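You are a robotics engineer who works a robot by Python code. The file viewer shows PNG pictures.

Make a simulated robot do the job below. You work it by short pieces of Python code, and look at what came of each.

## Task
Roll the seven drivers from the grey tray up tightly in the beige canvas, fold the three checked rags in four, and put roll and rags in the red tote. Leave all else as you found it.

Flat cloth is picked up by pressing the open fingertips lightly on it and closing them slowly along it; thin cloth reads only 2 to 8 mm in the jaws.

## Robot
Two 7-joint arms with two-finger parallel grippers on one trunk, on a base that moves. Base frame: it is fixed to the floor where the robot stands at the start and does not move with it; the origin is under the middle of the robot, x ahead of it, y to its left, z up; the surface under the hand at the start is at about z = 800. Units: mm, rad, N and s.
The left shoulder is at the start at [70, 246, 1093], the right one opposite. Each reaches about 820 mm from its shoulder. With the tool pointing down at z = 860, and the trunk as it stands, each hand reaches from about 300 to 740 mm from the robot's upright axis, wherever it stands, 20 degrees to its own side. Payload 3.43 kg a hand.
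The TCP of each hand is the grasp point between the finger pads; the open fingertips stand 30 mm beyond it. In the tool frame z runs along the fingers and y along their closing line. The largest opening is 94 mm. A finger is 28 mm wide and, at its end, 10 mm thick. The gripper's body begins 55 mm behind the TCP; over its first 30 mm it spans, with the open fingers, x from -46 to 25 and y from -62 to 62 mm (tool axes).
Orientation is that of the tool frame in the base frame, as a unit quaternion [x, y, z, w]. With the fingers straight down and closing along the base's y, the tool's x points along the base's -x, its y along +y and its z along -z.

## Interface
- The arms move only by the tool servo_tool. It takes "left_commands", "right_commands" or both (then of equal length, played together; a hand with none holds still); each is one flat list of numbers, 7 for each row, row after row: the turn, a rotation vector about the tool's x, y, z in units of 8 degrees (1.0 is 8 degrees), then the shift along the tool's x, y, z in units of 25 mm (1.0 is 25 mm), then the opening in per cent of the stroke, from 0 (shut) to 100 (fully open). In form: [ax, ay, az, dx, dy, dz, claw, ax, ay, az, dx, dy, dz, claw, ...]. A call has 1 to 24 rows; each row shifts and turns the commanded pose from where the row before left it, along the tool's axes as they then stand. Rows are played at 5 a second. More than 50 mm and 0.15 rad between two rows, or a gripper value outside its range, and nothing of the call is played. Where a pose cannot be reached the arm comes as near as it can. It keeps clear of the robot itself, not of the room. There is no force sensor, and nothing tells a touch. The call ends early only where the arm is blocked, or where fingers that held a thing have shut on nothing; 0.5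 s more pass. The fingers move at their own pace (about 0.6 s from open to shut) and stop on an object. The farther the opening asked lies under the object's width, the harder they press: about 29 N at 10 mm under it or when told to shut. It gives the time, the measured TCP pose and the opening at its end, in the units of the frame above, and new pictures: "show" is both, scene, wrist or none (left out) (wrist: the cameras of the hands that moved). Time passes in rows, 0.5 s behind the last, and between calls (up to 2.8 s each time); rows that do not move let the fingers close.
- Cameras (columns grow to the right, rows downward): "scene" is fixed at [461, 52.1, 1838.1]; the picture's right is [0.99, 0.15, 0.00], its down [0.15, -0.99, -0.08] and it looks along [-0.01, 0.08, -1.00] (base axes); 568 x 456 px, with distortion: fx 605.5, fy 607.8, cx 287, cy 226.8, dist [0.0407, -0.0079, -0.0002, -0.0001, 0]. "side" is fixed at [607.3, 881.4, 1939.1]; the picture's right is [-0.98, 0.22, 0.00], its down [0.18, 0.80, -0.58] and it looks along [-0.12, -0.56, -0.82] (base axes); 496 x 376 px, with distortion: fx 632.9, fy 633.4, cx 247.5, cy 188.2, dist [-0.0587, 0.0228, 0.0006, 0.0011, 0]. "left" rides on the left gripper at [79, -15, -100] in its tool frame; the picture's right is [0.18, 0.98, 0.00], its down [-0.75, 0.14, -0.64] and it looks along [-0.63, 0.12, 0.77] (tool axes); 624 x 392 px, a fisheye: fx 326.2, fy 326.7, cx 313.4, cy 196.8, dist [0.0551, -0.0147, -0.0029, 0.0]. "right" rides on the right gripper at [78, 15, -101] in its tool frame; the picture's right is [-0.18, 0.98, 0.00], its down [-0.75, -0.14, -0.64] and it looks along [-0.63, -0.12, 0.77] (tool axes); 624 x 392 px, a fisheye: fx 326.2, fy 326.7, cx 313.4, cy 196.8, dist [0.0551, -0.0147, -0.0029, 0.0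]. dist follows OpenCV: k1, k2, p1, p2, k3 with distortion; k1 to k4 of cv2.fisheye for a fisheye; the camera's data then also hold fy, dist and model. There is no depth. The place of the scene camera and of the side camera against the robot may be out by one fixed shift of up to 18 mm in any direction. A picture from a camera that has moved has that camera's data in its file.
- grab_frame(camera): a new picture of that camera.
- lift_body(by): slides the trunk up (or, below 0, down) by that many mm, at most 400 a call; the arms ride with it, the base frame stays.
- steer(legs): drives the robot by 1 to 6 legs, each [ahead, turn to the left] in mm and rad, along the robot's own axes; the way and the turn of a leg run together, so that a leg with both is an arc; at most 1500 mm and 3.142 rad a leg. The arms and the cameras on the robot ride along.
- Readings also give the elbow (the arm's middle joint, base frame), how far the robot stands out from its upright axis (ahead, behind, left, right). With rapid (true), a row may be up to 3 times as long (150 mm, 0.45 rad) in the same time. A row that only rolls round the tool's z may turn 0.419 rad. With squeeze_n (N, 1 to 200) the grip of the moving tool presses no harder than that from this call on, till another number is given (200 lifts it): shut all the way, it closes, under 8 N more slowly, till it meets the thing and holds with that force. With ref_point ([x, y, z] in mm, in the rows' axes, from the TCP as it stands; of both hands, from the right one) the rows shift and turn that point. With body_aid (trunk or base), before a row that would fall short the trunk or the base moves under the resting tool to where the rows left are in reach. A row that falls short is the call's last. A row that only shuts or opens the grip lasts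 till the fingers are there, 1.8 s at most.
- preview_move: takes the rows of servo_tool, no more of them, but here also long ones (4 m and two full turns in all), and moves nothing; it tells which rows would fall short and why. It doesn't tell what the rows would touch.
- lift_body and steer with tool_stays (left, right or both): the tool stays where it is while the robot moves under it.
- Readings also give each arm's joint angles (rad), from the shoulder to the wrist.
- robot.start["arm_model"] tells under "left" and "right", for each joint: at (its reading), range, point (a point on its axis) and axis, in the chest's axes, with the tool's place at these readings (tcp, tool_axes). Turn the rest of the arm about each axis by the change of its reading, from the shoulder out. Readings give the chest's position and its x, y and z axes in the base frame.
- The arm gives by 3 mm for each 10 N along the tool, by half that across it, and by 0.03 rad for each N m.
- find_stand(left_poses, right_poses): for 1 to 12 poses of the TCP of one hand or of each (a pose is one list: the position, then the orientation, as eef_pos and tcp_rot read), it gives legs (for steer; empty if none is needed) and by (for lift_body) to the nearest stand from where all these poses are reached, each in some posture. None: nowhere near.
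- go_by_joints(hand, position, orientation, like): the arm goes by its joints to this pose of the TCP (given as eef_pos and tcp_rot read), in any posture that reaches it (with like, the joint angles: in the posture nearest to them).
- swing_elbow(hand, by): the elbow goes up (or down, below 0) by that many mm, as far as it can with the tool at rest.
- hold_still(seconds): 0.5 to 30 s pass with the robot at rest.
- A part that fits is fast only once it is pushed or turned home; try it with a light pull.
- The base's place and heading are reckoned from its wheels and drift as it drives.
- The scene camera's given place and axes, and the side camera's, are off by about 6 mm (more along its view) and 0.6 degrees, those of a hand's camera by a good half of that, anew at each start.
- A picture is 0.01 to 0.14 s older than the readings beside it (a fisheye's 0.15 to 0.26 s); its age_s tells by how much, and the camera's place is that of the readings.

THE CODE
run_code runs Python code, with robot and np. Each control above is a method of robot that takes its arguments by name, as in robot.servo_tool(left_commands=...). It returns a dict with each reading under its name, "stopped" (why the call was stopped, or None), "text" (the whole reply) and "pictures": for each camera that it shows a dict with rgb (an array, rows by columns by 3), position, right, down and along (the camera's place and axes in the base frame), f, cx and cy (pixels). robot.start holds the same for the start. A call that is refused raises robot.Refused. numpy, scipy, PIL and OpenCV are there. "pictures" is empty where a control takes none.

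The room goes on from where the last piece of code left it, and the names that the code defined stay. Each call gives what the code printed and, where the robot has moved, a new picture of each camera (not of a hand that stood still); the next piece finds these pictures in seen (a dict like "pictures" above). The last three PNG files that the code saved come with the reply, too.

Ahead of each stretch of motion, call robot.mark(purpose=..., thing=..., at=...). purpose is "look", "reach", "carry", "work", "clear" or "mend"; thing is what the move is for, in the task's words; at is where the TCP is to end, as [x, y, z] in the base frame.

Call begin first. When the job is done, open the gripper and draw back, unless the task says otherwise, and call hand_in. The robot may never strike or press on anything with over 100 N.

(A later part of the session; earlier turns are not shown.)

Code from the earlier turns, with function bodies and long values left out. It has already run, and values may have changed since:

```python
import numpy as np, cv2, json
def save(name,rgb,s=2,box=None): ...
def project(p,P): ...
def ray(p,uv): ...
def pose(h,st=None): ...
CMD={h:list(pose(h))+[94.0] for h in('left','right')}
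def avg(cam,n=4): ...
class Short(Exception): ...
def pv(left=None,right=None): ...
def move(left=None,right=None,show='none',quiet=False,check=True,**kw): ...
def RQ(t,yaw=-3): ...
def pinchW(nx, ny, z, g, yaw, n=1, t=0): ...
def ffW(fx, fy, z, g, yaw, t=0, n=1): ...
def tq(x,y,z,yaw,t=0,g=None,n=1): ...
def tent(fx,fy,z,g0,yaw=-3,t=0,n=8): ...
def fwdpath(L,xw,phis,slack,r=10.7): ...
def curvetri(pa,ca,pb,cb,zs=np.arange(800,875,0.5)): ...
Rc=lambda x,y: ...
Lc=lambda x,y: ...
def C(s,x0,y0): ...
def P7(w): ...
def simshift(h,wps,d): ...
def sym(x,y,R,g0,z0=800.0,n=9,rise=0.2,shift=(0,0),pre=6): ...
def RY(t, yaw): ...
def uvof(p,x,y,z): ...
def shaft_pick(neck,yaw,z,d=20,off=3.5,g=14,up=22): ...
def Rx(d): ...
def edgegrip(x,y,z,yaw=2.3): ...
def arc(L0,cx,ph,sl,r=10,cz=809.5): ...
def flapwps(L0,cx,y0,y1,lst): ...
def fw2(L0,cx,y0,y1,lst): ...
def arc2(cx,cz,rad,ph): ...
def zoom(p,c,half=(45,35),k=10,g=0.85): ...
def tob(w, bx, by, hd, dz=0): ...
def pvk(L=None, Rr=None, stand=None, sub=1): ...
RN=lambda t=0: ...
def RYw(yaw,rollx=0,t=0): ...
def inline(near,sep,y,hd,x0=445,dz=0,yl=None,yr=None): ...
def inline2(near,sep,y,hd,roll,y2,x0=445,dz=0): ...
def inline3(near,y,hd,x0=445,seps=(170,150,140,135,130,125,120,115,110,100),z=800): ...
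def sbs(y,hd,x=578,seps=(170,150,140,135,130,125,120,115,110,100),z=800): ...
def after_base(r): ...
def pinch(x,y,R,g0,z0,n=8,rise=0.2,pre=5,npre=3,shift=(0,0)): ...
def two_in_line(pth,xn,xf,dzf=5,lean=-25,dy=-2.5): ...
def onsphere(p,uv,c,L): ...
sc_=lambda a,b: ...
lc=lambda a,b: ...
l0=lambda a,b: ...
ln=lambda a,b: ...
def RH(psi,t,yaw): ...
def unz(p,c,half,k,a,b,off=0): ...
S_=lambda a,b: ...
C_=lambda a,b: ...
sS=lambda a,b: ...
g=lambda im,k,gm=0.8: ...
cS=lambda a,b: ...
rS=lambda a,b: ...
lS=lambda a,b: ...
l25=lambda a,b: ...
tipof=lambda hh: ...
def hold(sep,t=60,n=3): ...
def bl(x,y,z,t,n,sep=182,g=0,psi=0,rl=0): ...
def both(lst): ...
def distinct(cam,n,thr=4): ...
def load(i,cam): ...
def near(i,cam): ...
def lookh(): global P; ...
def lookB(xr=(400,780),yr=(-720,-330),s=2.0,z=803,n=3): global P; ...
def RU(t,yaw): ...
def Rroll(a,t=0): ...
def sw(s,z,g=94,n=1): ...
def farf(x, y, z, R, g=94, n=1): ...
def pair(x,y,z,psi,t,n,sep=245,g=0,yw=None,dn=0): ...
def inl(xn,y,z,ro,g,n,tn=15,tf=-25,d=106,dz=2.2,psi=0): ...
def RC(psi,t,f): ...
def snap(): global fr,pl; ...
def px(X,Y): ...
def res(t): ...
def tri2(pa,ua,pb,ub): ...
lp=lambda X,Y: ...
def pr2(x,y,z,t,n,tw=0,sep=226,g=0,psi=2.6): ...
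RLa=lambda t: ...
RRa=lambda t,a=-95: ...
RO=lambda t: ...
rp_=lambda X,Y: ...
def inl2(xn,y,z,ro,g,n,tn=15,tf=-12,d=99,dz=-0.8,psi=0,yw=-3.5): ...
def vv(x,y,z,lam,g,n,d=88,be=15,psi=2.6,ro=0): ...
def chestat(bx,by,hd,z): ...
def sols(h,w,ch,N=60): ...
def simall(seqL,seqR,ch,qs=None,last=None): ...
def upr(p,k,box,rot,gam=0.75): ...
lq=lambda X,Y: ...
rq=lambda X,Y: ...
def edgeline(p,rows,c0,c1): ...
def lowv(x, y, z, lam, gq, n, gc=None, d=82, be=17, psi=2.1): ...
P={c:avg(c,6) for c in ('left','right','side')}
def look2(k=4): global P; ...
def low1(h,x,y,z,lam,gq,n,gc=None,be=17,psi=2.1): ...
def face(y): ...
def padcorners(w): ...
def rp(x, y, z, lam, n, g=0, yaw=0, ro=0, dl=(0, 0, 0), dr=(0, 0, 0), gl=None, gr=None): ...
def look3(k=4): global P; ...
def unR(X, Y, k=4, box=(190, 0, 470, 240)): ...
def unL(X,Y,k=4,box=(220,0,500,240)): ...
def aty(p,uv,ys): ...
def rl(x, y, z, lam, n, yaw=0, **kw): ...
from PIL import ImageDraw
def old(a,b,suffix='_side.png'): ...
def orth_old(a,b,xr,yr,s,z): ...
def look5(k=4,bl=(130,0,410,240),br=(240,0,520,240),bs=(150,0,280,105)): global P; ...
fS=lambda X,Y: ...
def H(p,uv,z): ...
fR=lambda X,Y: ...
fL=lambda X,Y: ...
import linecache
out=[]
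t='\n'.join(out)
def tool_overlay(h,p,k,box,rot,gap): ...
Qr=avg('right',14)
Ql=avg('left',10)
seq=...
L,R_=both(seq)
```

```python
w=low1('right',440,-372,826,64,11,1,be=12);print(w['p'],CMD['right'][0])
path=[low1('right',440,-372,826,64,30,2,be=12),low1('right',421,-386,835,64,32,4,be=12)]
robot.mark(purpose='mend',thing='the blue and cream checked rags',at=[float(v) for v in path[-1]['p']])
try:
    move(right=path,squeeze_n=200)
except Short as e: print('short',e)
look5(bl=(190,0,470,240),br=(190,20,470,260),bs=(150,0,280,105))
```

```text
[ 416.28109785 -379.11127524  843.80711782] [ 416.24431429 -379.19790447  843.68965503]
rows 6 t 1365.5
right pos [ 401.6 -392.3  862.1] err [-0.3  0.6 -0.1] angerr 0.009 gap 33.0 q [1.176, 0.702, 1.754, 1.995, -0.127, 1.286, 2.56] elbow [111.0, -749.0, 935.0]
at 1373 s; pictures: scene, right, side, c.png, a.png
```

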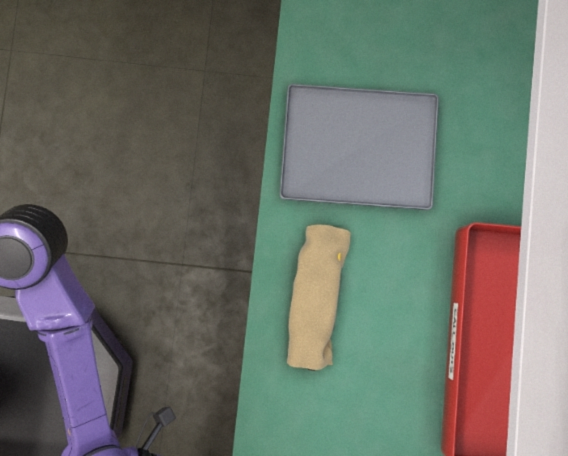

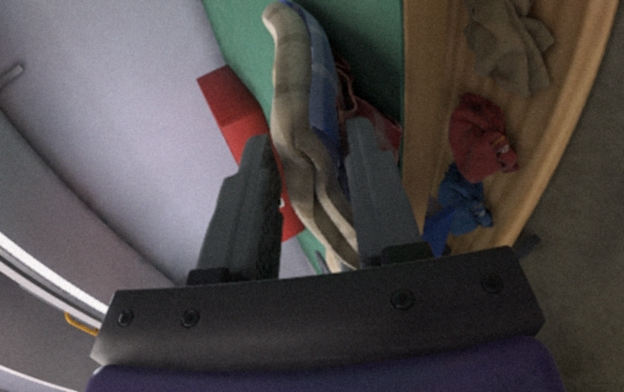

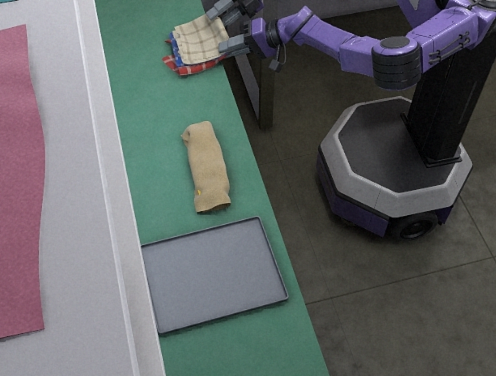

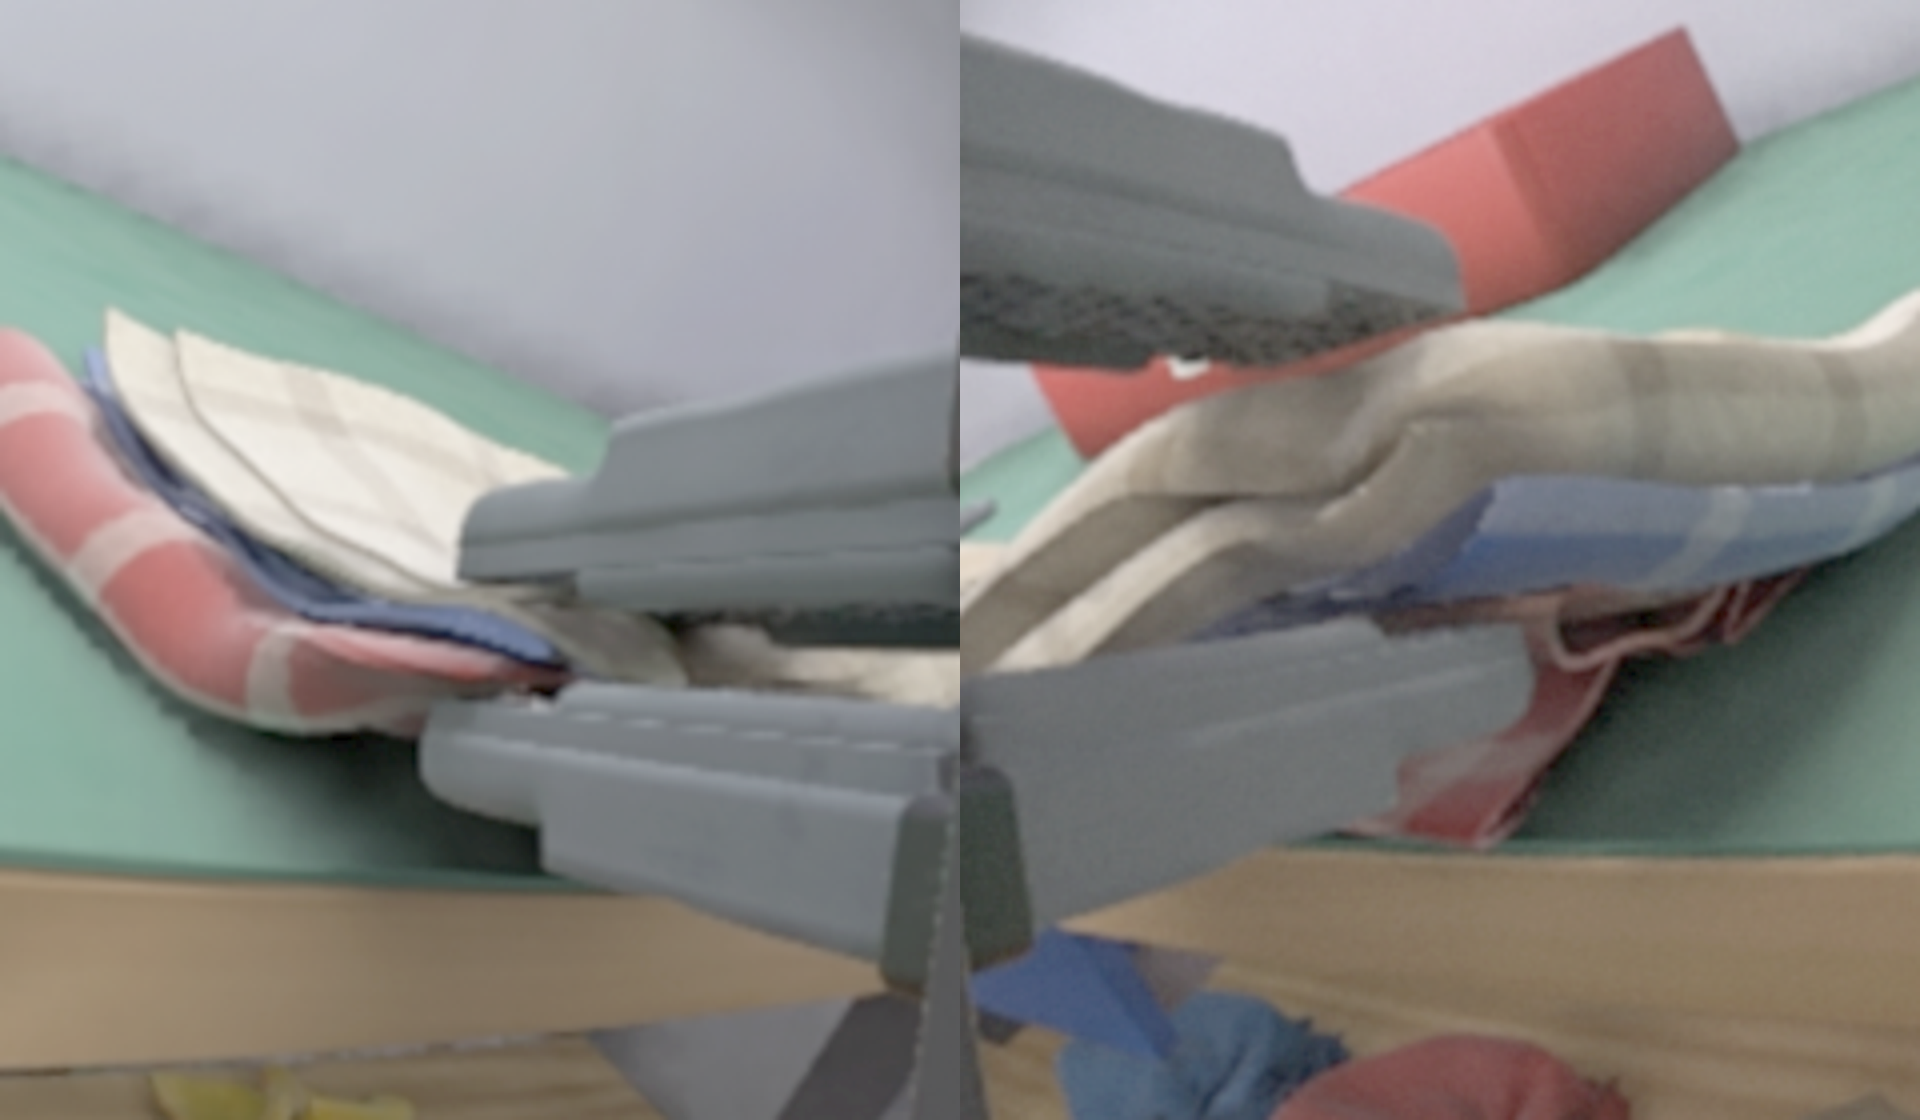

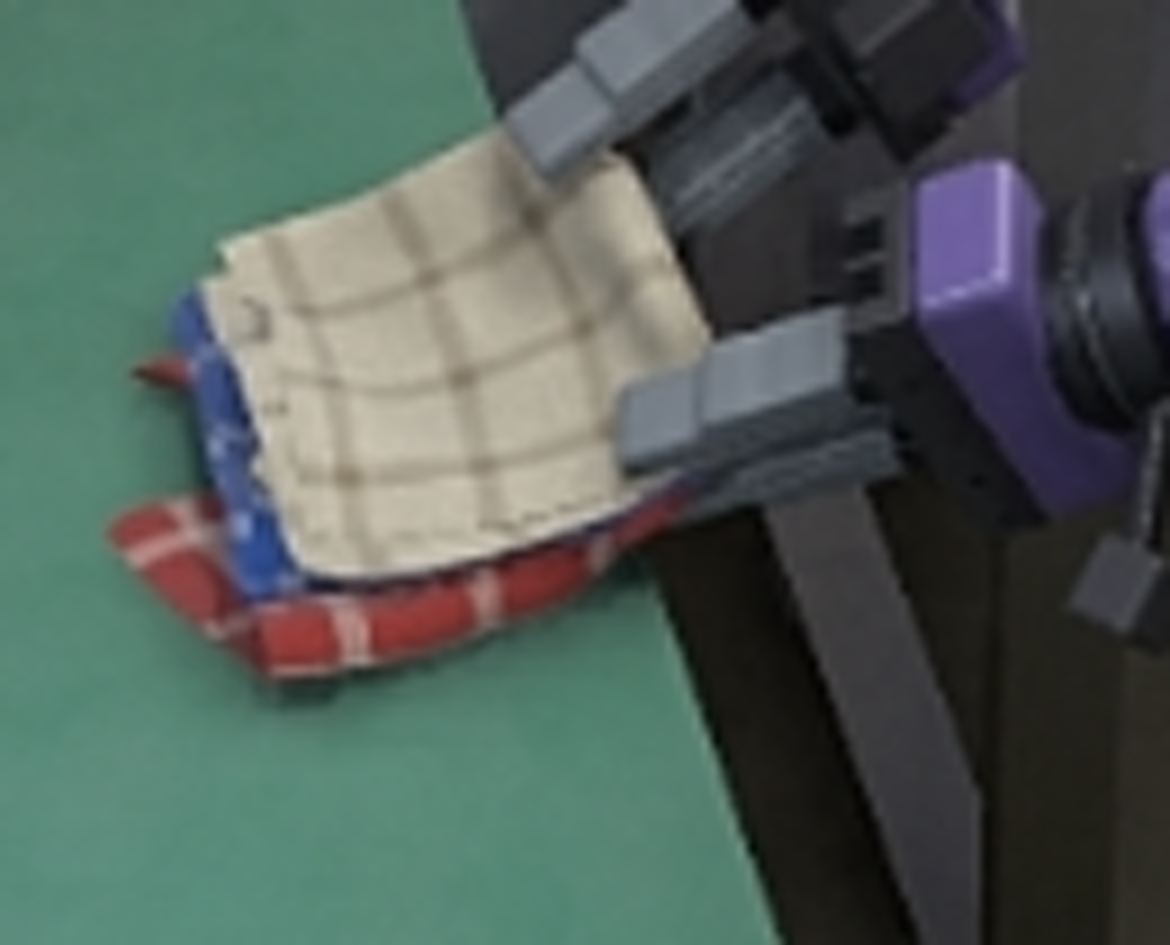

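```python
Qr=avg('right',16)
tool_overlay('right',Qr,9,(280,40,390,260),-1,33).save('c.png')
fR=lambda X,Y:(190+Y/4,260-(X-960)/4)
for nm,XY in (('red up corner',(1555,630)),('blue corner top',(1492,482)),('blue corner bottom',(1440,570)),('cream corner',(1420,425)),('red low corner',(1485,845))):
    print(nm,[H(P['right'],fR(*XY),z) for z in (802,830,836,842,848,854,860)])
print(P['right']['position'])
for nm,XY,z in (('cream near R',(620,155),855),('cream near mid',(705,325),845),('a corner',(108,530),803),('d corner',(135,375),810)):
    print(nm,H(P['side'],fS(*XY),z))
```

```text
red up corner [[478.0, -351.0, 802.0], [426.0, -399.0, 830.0], [415.0, -409.0, 836.0], [404.0, -419.0, 842.0], [393.0, -430.0, 848.0], [382.0, -440.0, 854.0], [371.0, -450.0, 860.0]]
blue corner top [[557.0, -280.0, 802.0], [478.0, -352.0, 830.0], [461.0, -368.0, 836.0], [444.0, -383.0, 842.0], [427.0, -399.0, 848.0], [410.0, -414.0, 854.0], [393.0, -430.0, 860.0]]
blue corner bottom [[510.0, -299.0, 802.0], [447.0, -365.0, 830.0], [434.0, -379.0, 836.0], [420.0, -393.0, 842.0], [407.0, -407.0, 848.0], [393.0, -421.0, 854.0], [380.0, -435.0, 860.0]]
cream corner [[626.0, -199.0, 802.0], [523.0, -299.0, 830.0], [501.0, -320.0, 836.0], [479.0, -342.0, 842.0], [457.0, -363.0, 848.0], [435.0, -385.0, 854.0], [413.0, -406.0, 860.0]]
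red low corner [[422.0, -376.0, 802.0], [390.0, -415.0, 830.0], [383.0, -424.0, 836.0], [376.0, -432.0, 842.0], [369.0, -441.0, 848.0], [362.0, -449.0, 854.0], [355.0, -458.0, 860.0]]
[ 327.1309777  -490.87116509  883.57172558]
cream near R [396.0, -402.0, 855.0]
cream near mid [385.0, -337.0, 845.0]
a corner [560.0, -337.0, 803.0]
d corner [544.0, -392.0, 810.0]
at 1379 s; pictures: c.png
```

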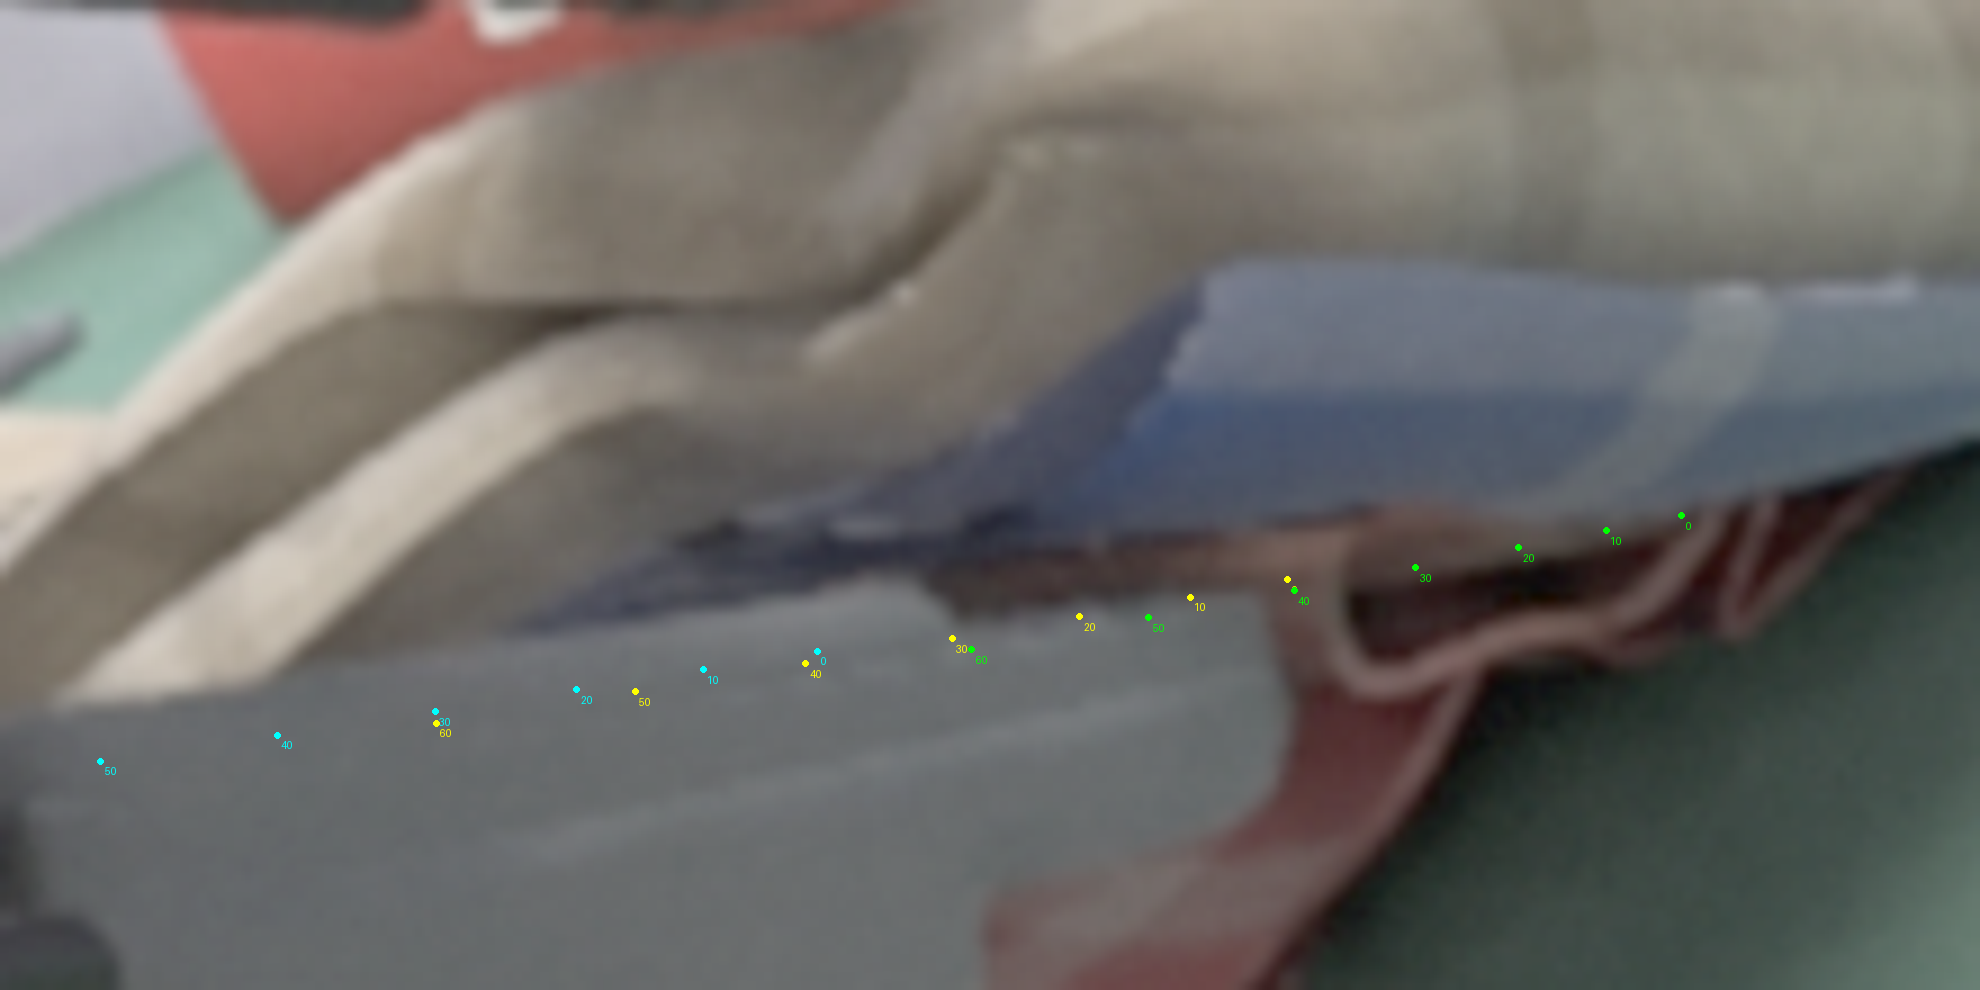

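```python
path=[low1('right',409,-388,839,64,32,3,be=12)]
robot.mark(purpose='mend',thing='the blue and cream checked rags',at=[float(v) for v in path[-1]['p']])
try:
    move(right=path)
except Short as e: print('short',e)
Qr=avg('right',14)
tool_overlay('right',Qr,8,(280,20,410,260),-1,33).save('c.png')
```

```text
rows 3 t 1380.9
right pos [ 389.9 -394.5  865.5] err [ 0.   0.4 -0.7] angerr 0.009 gap 33.0 q [1.18, 0.724, 1.749, 2.044, -0.14, 1.318, 2.56] elbow [107.0, -754.0, 937.0]
at 1385 s; pictures: scene, right, side, c.png
```

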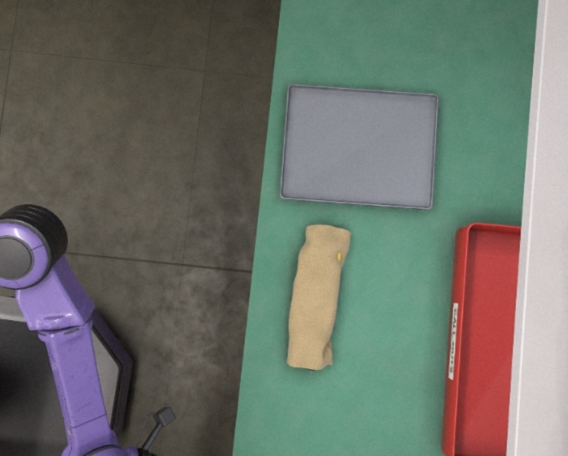

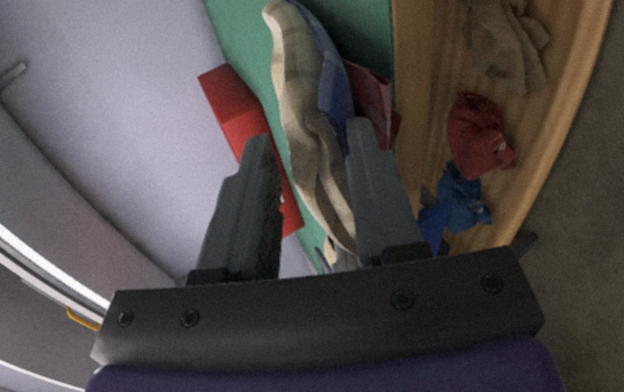

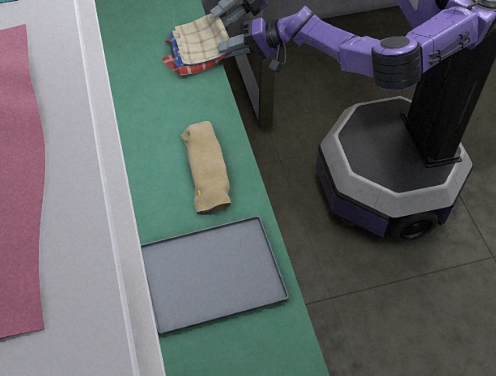

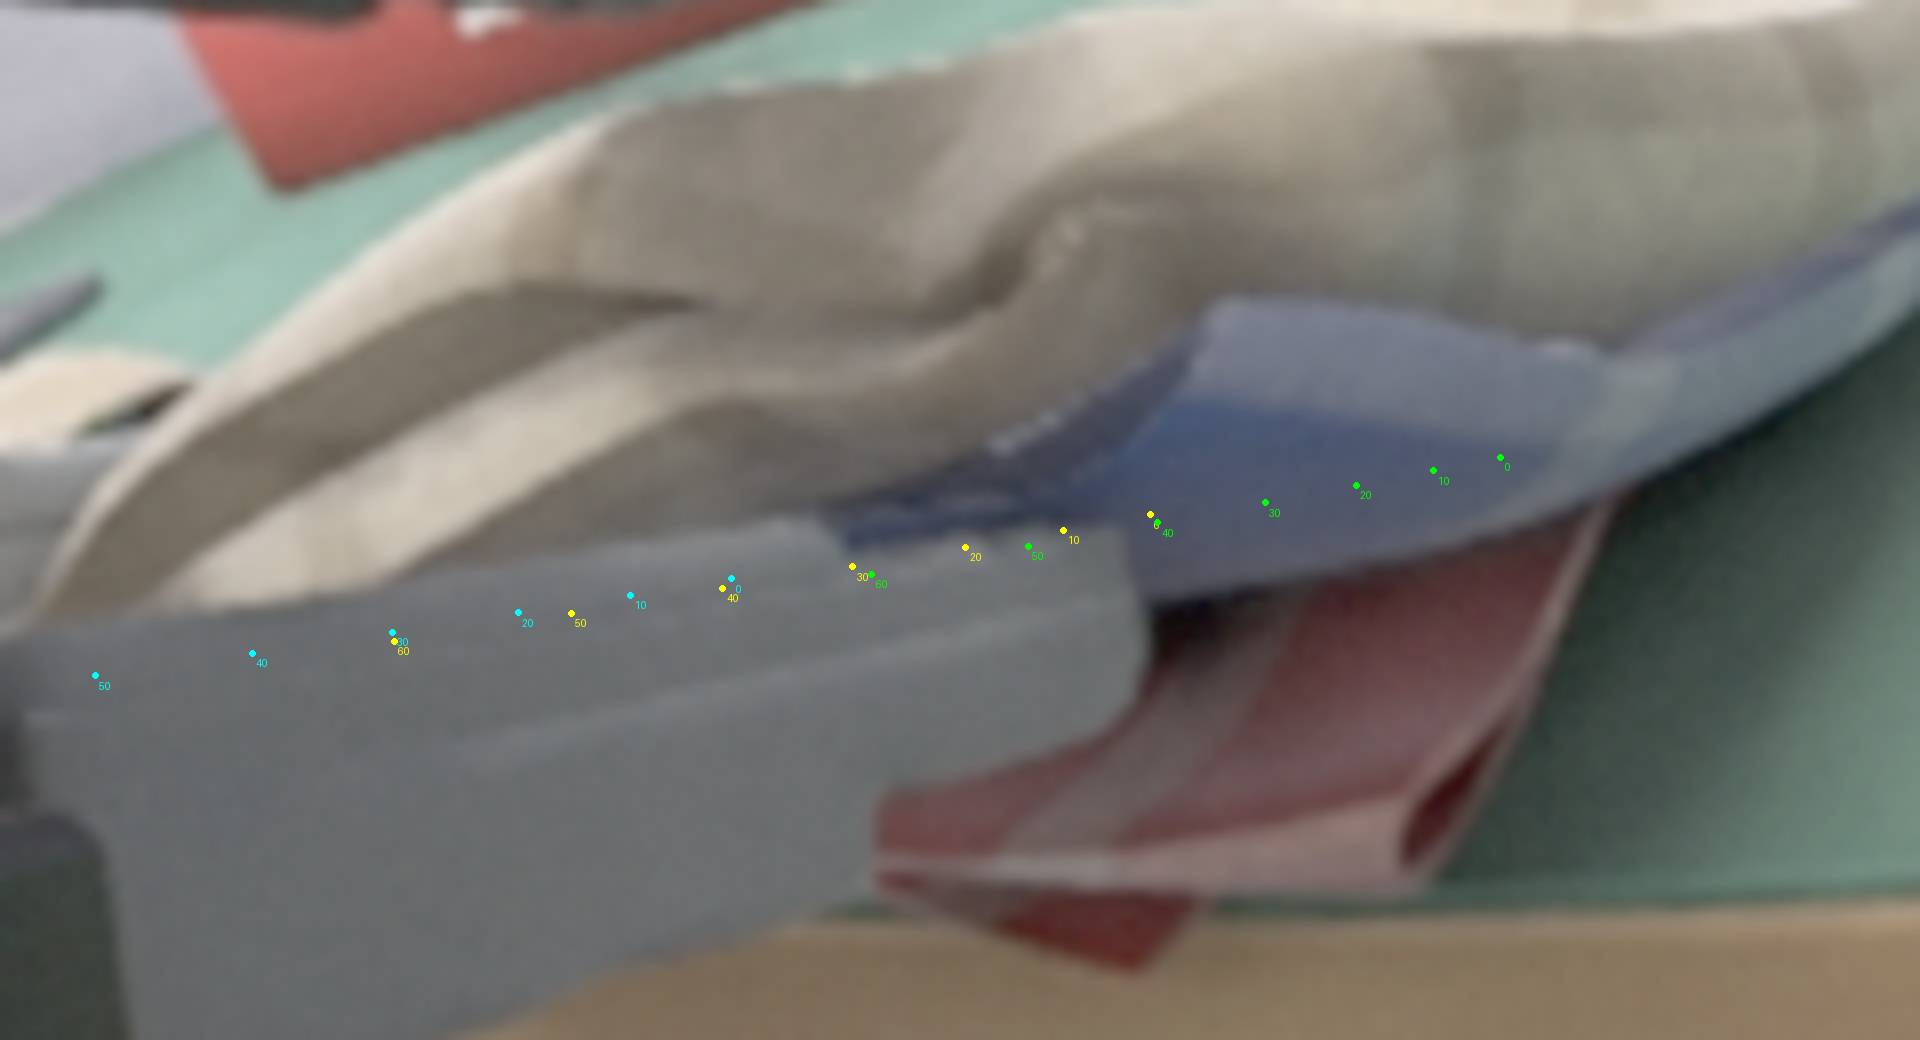

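```python
path=[low1('right',414,-385,830,64,38,2,be=12),low1('right',432,-379,824,64,42,3,be=12),low1('right',433,-378,831,64,38,2,be=12)]
robot.mark(purpose='reach',thing='the blue and cream checked rags',at=[float(v) for v in path[-1]['p']])
try:
    move(right=path)
except Short as e: print('short',e)
Qr=avg('right',14)
tool_overlay('right',Qr,8,(270,20,410,260),-1,38).save('c.png')
save('a.png',avg('side',6)['rgb'],9,(150,0,280,105))
```

```text
rows 7 t 1387.9
right pos [ 415.3 -384.3  860.1] err [ 0.1  0.6 -0.8] angerr 0.008 gap 37.9 q [1.183, 0.658, 1.752, 1.929, -0.113, 1.264, 2.555] elbow [118.0, -738.0, 934.0]
at 1394 s; pictures: scene, right, side, c.png, a.png
```

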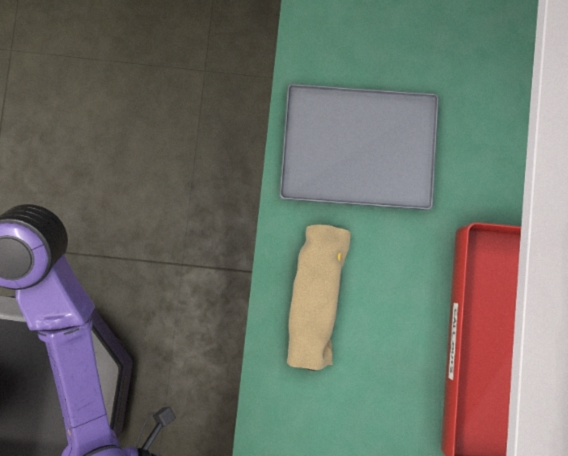

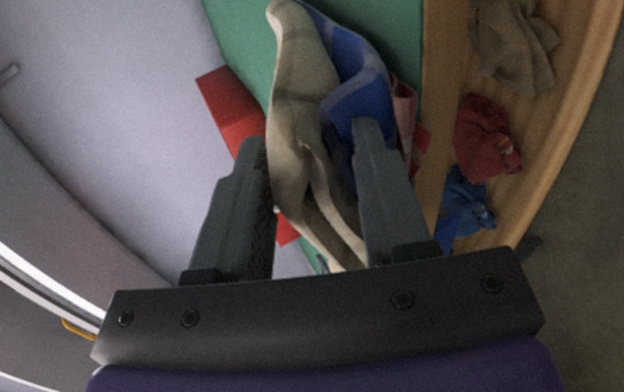

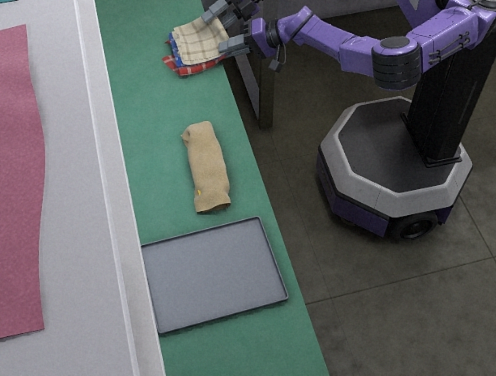

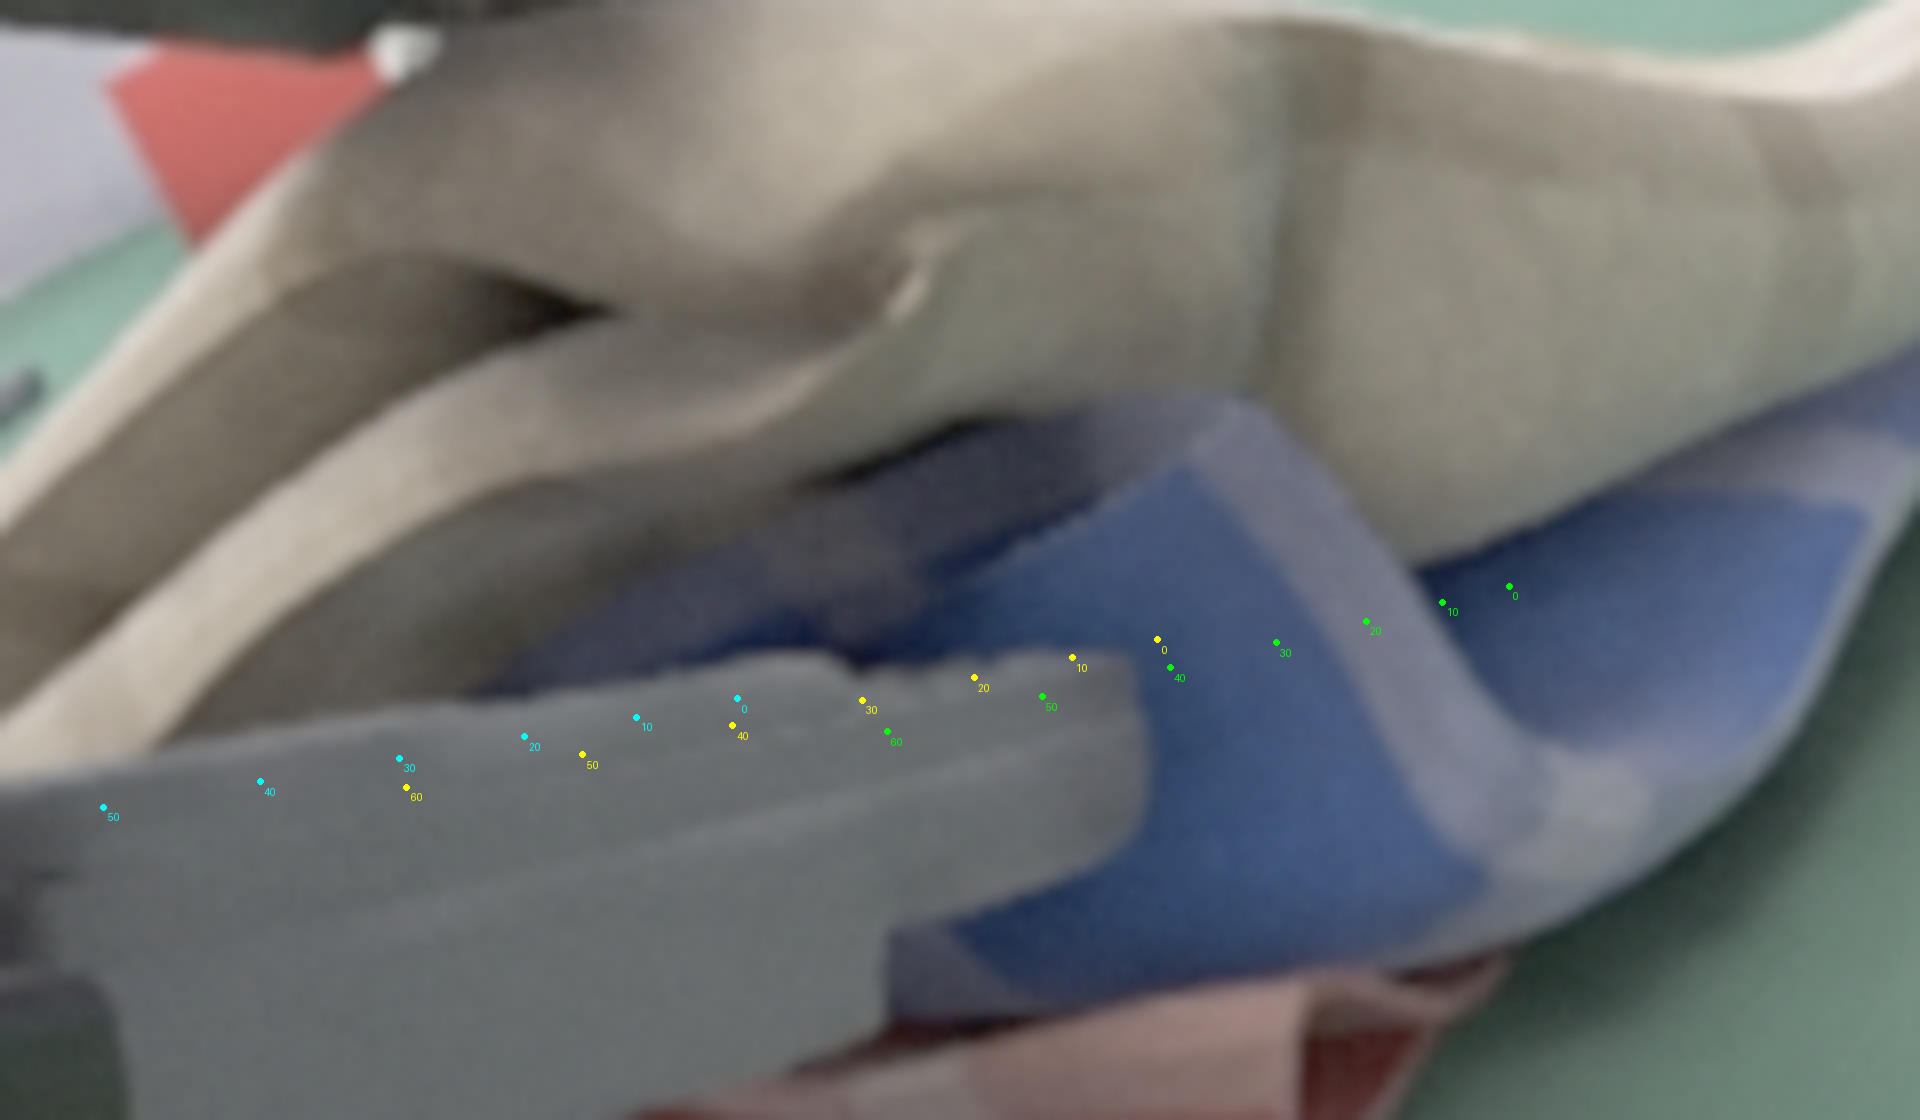

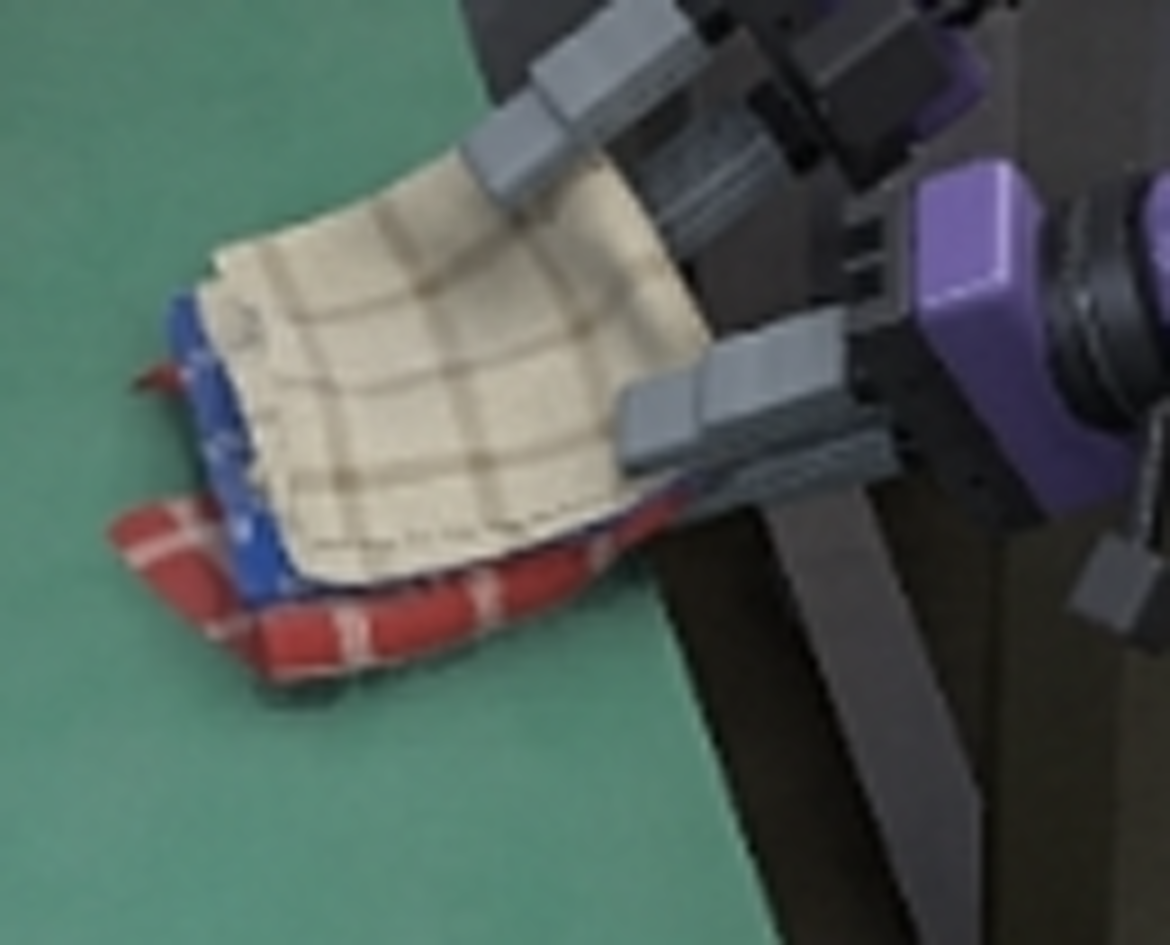

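```python
path=[low1('right',421,-379,829,72,40,2,be=12),low1('right',410,-380,823,80,44,2,be=12),low1('right',409,-380,818,84,48,2,be=12)]
print(pv(None,path+[low1('right',432,-378,818,84,48,3,be=12)]))
robot.mark(purpose='mend',thing='the blue and cream checked rags',at=[float(v) for v in path[-1]['p']])
try:
    move(right=path)
except Short as e: print('short',e)
Qr=avg('right',12)
tool_overlay('right',Qr,7,(250,0,420,260),-1,48).save('c.png')
```

```text
every row is in reach
rows 6 t 1398.6
right pos [ 382.  -386.7  844.1] err [-0.6  0.5 -0.8] angerr 0.007 gap 47.8 q [1.011, 0.703, 1.67, 2.019, -0.761, 1.264, 2.813] elbow [92.0, -749.0, 897.0]
at 1402 s; pictures: scene, right, side, c.png
```

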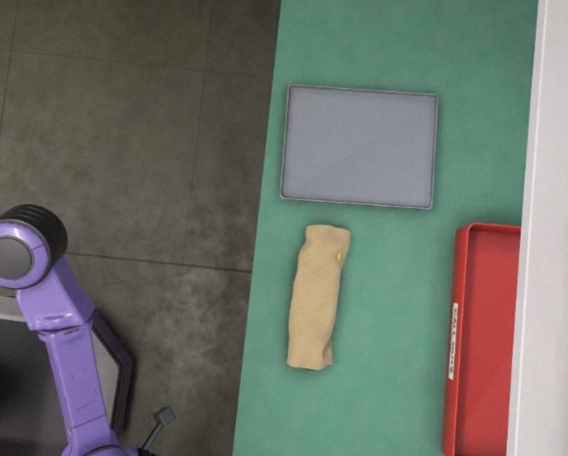

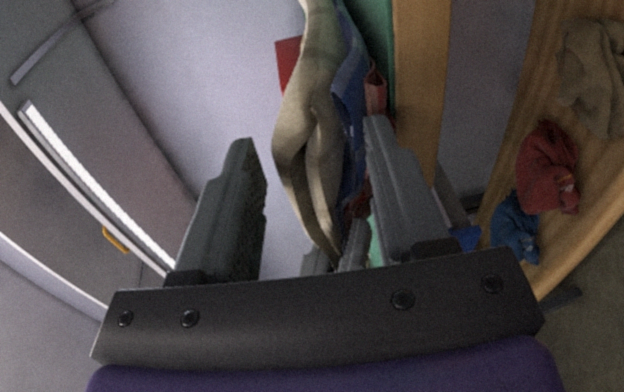

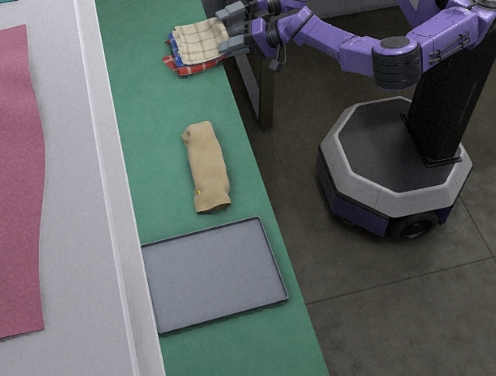

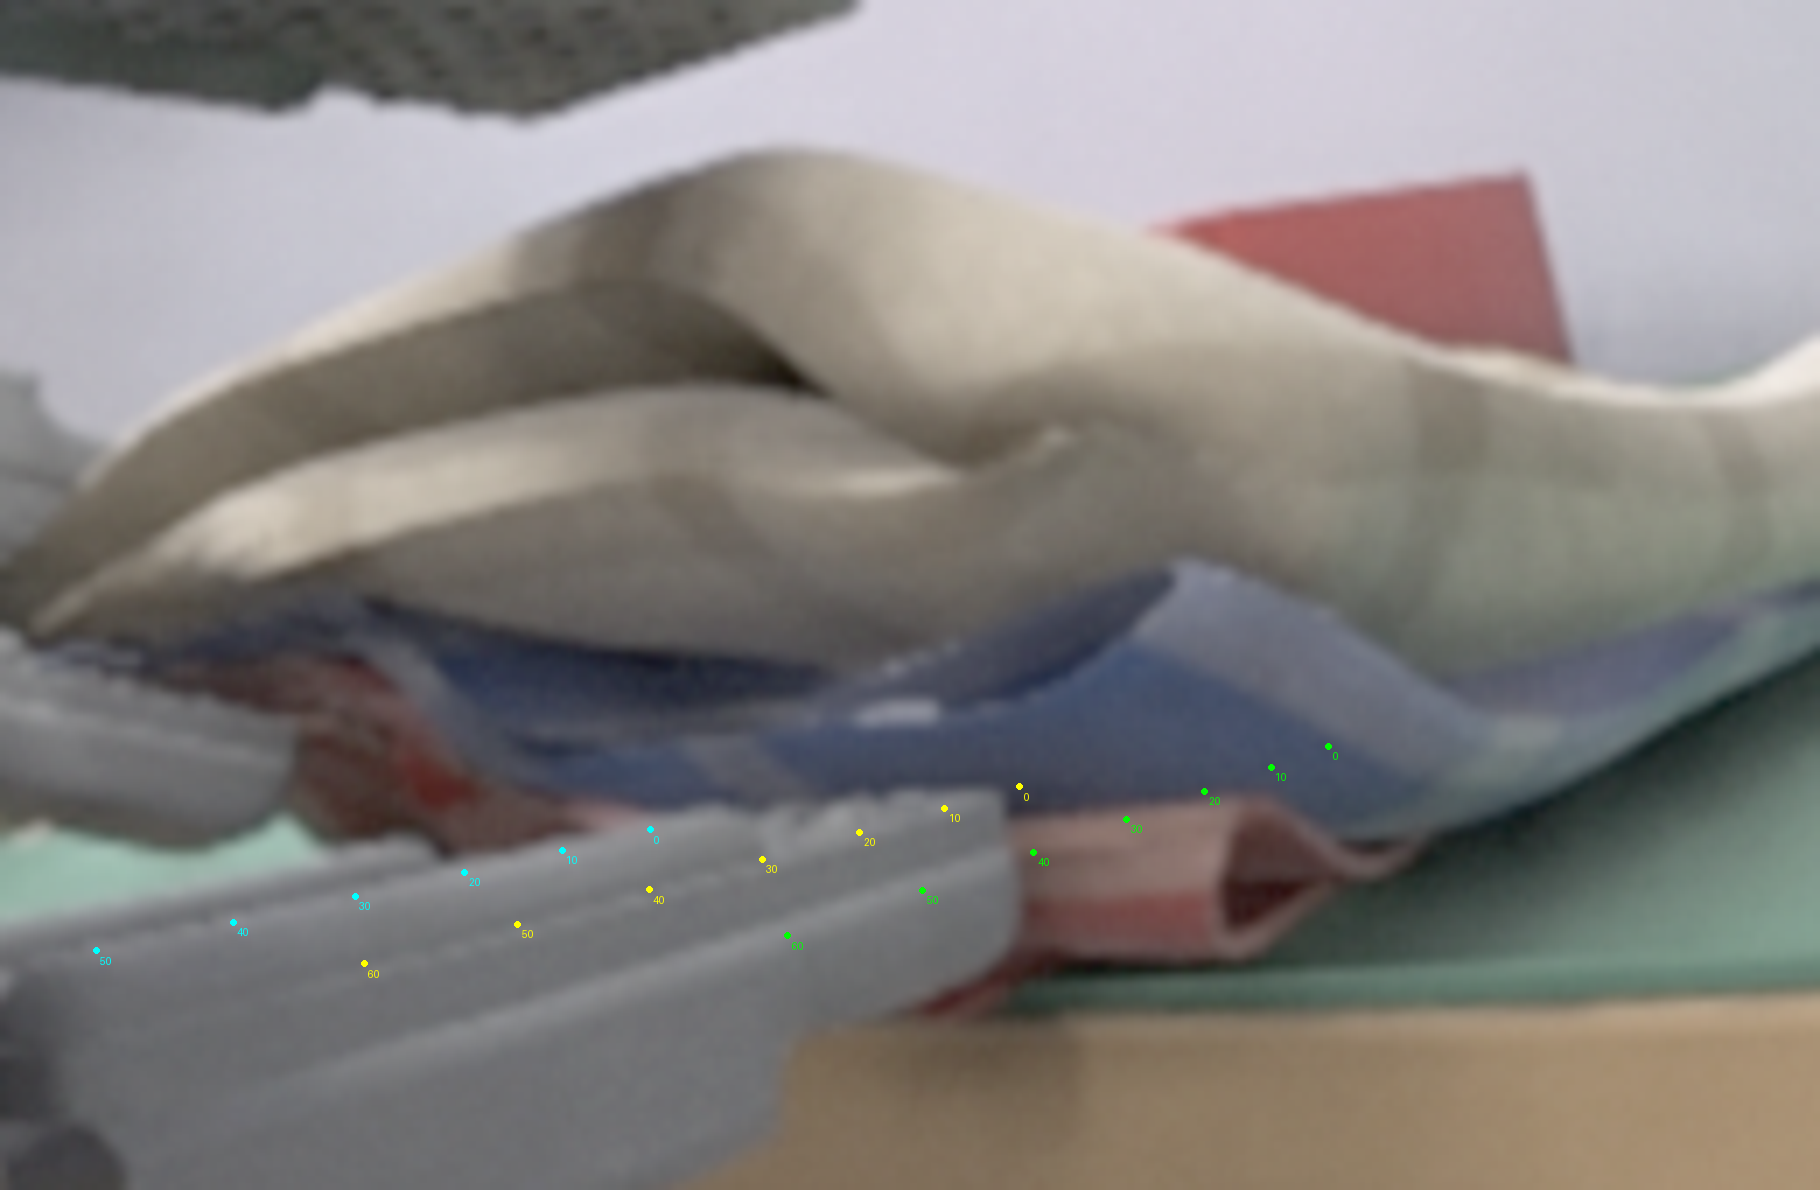

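```python
f7=lambda X,Y:(250+Y/7-0.5,260-X/7-0.5)
def atx(p,uv,xs):
    d=ray(p,np.array([uv],float))[0];o=np.array(p['position'])
    return [np.round(o+d*(x-o[0])/d[0]).tolist() for x in xs]
print(Qr['position'])
for nm,XY in (('red tube top',(1250,797)),('red tube bottom',(1240,952)),('red tube nose',(1218,890)),('blue corner',(1180,560)),('blue edge',(950,715)),('blue edge2',(700,740)),('blue edge3',(520,750)),('blue at left',(340,600)),('blue ridge low',(1400,835))):
    print(nm,atx(Qr,f7(*XY),(400,410,420,430,440,450)))
Ql=avg('left',10)
upr(Ql,7,(240,60,370,260),1,0.65).save('a.png')
```

```text
[ 305.26326496 -485.34231245  838.18333469]
red tube top [[400.0, -418.0, 818.0], [410.0, -411.0, 815.0], [420.0, -404.0, 813.0], [430.0, -397.0, 811.0], [440.0, -390.0, 809.0], [450.0, -383.0, 807.0]]
red tube bottom [[400.0, -416.0, 810.0], [410.0, -408.0, 807.0], [420.0, -401.0, 804.0], [430.0, -394.0, 801.0], [440.0, -386.0, 798.0], [450.0, -379.0, 794.0]]
red tube nose [[400.0, -415.0, 813.0], [410.0, -408.0, 810.0], [420.0, -400.0, 808.0], [430.0, -393.0, 805.0], [440.0, -386.0, 802.0], [450.0, -378.0, 800.0]]
blue corner [[400.0, -417.0, 830.0], [410.0, -410.0, 829.0], [420.0, -403.0, 828.0], [430.0, -396.0, 827.0], [440.0, -388.0, 827.0], [450.0, -381.0, 826.0]]
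blue edge [[400.0, -400.0, 824.0], [410.0, -390.0, 822.0], [420.0, -381.0, 821.0], [430.0, -372.0, 819.0], [440.0, -363.0, 818.0], [450.0, -354.0, 816.0]]
blue edge2 [[400.0, -379.0, 824.0], [410.0, -367.0, 822.0], [420.0, -356.0, 821.0], [430.0, -345.0, 819.0], [440.0, -334.0, 818.0], [450.0, -322.0, 816.0]]
blue edge3 [[400.0, -360.0, 825.0], [410.0, -347.0, 823.0], [420.0, -334.0, 822.0], [430.0, -321.0, 820.0], [440.0, -308.0, 819.0], [450.0, -294.0, 817.0]]
blue at left [[400.0, -343.0, 837.0], [410.0, -328.0, 837.0], [420.0, -313.0, 837.0], [430.0, -298.0, 837.0], [440.0, -283.0, 837.0], [450.0, -267.0, 837.0]]
blue ridge low [[400.0, -427.0, 815.0], [410.0, -420.0, 813.0], [420.0, -414.0, 810.0], [430.0, -408.0, 808.0], [440.0, -402.0, 805.0], [450.0, -396.0, 803.0]]
at 1407 s; pictures: a.png
```

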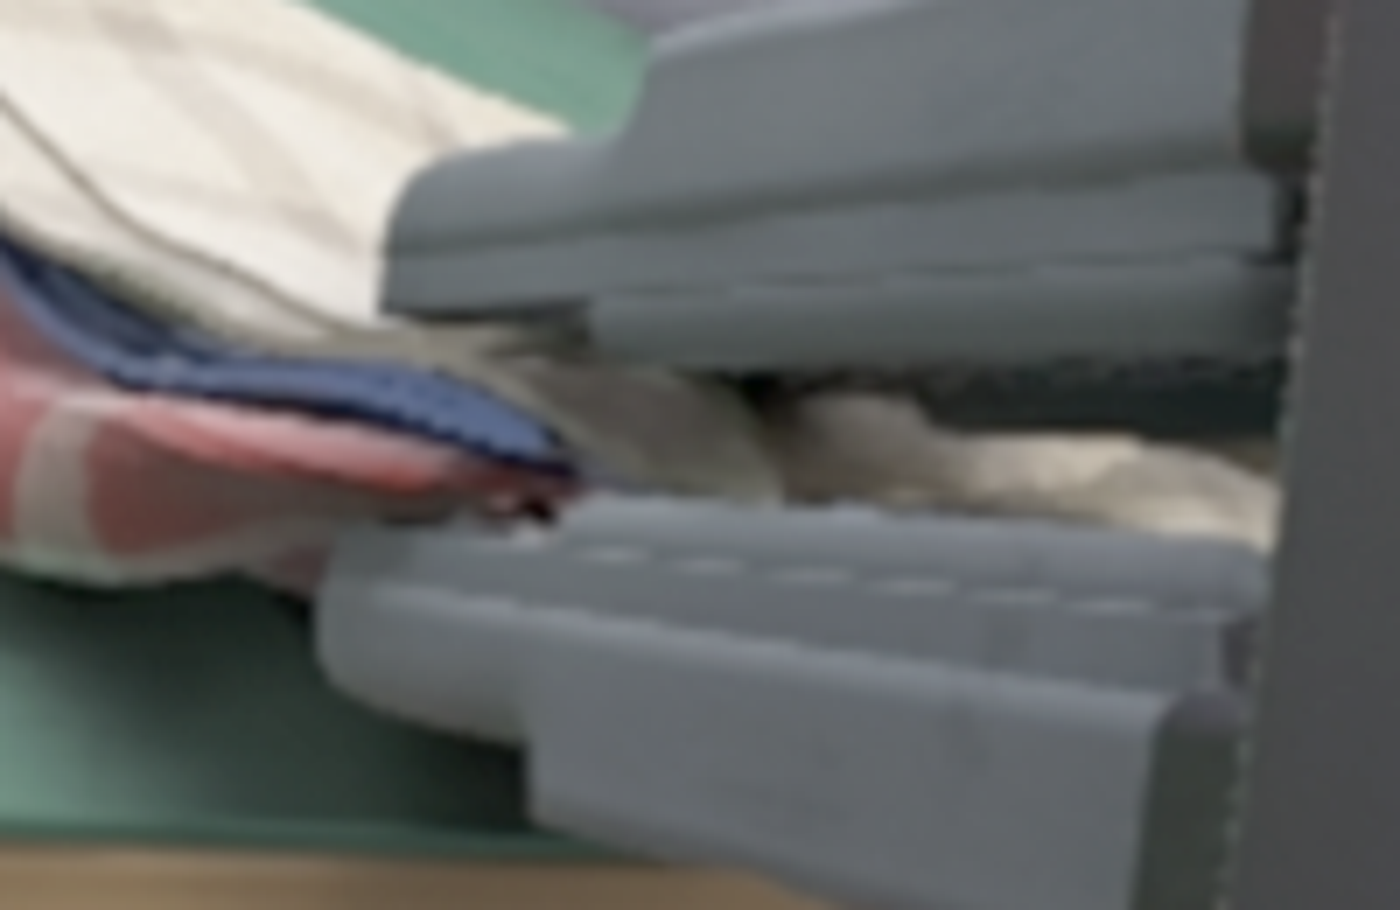

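```python
path=[low1('right',418,-382,819.5,84,48,2,be=12),low1('right',428,-381,820,84,48,2,be=12),low1('right',426,-381,829,80,40,2,be=12),low1('right',424,-381,834,74,28,2,be=12),low1('right',423,-381,836,68,17,2,be=12)]
robot.mark(purpose='reach',thing='the blue and cream checked rags',at=[float(v) for v in path[-1]['p']])
try:
    move(right=path)
except Short as e: print('short',e)
Qr=avg('right',12)
tool_overlay('right',Qr,8,(260,20,400,260),-1,17).save('c.png')
```

```text
rows 10 t 1410.0
right pos [ 398.8 -387.2  854.3] err [-0.4  0.9 -0.6] angerr 0.005 gap 16.8 q [1.152, 0.693, 1.716, 1.998, -0.264, 1.272, 2.635] elbow [109.0, -747.0, 928.0]
at 1414 s; pictures: scene, right, side, c.png
```

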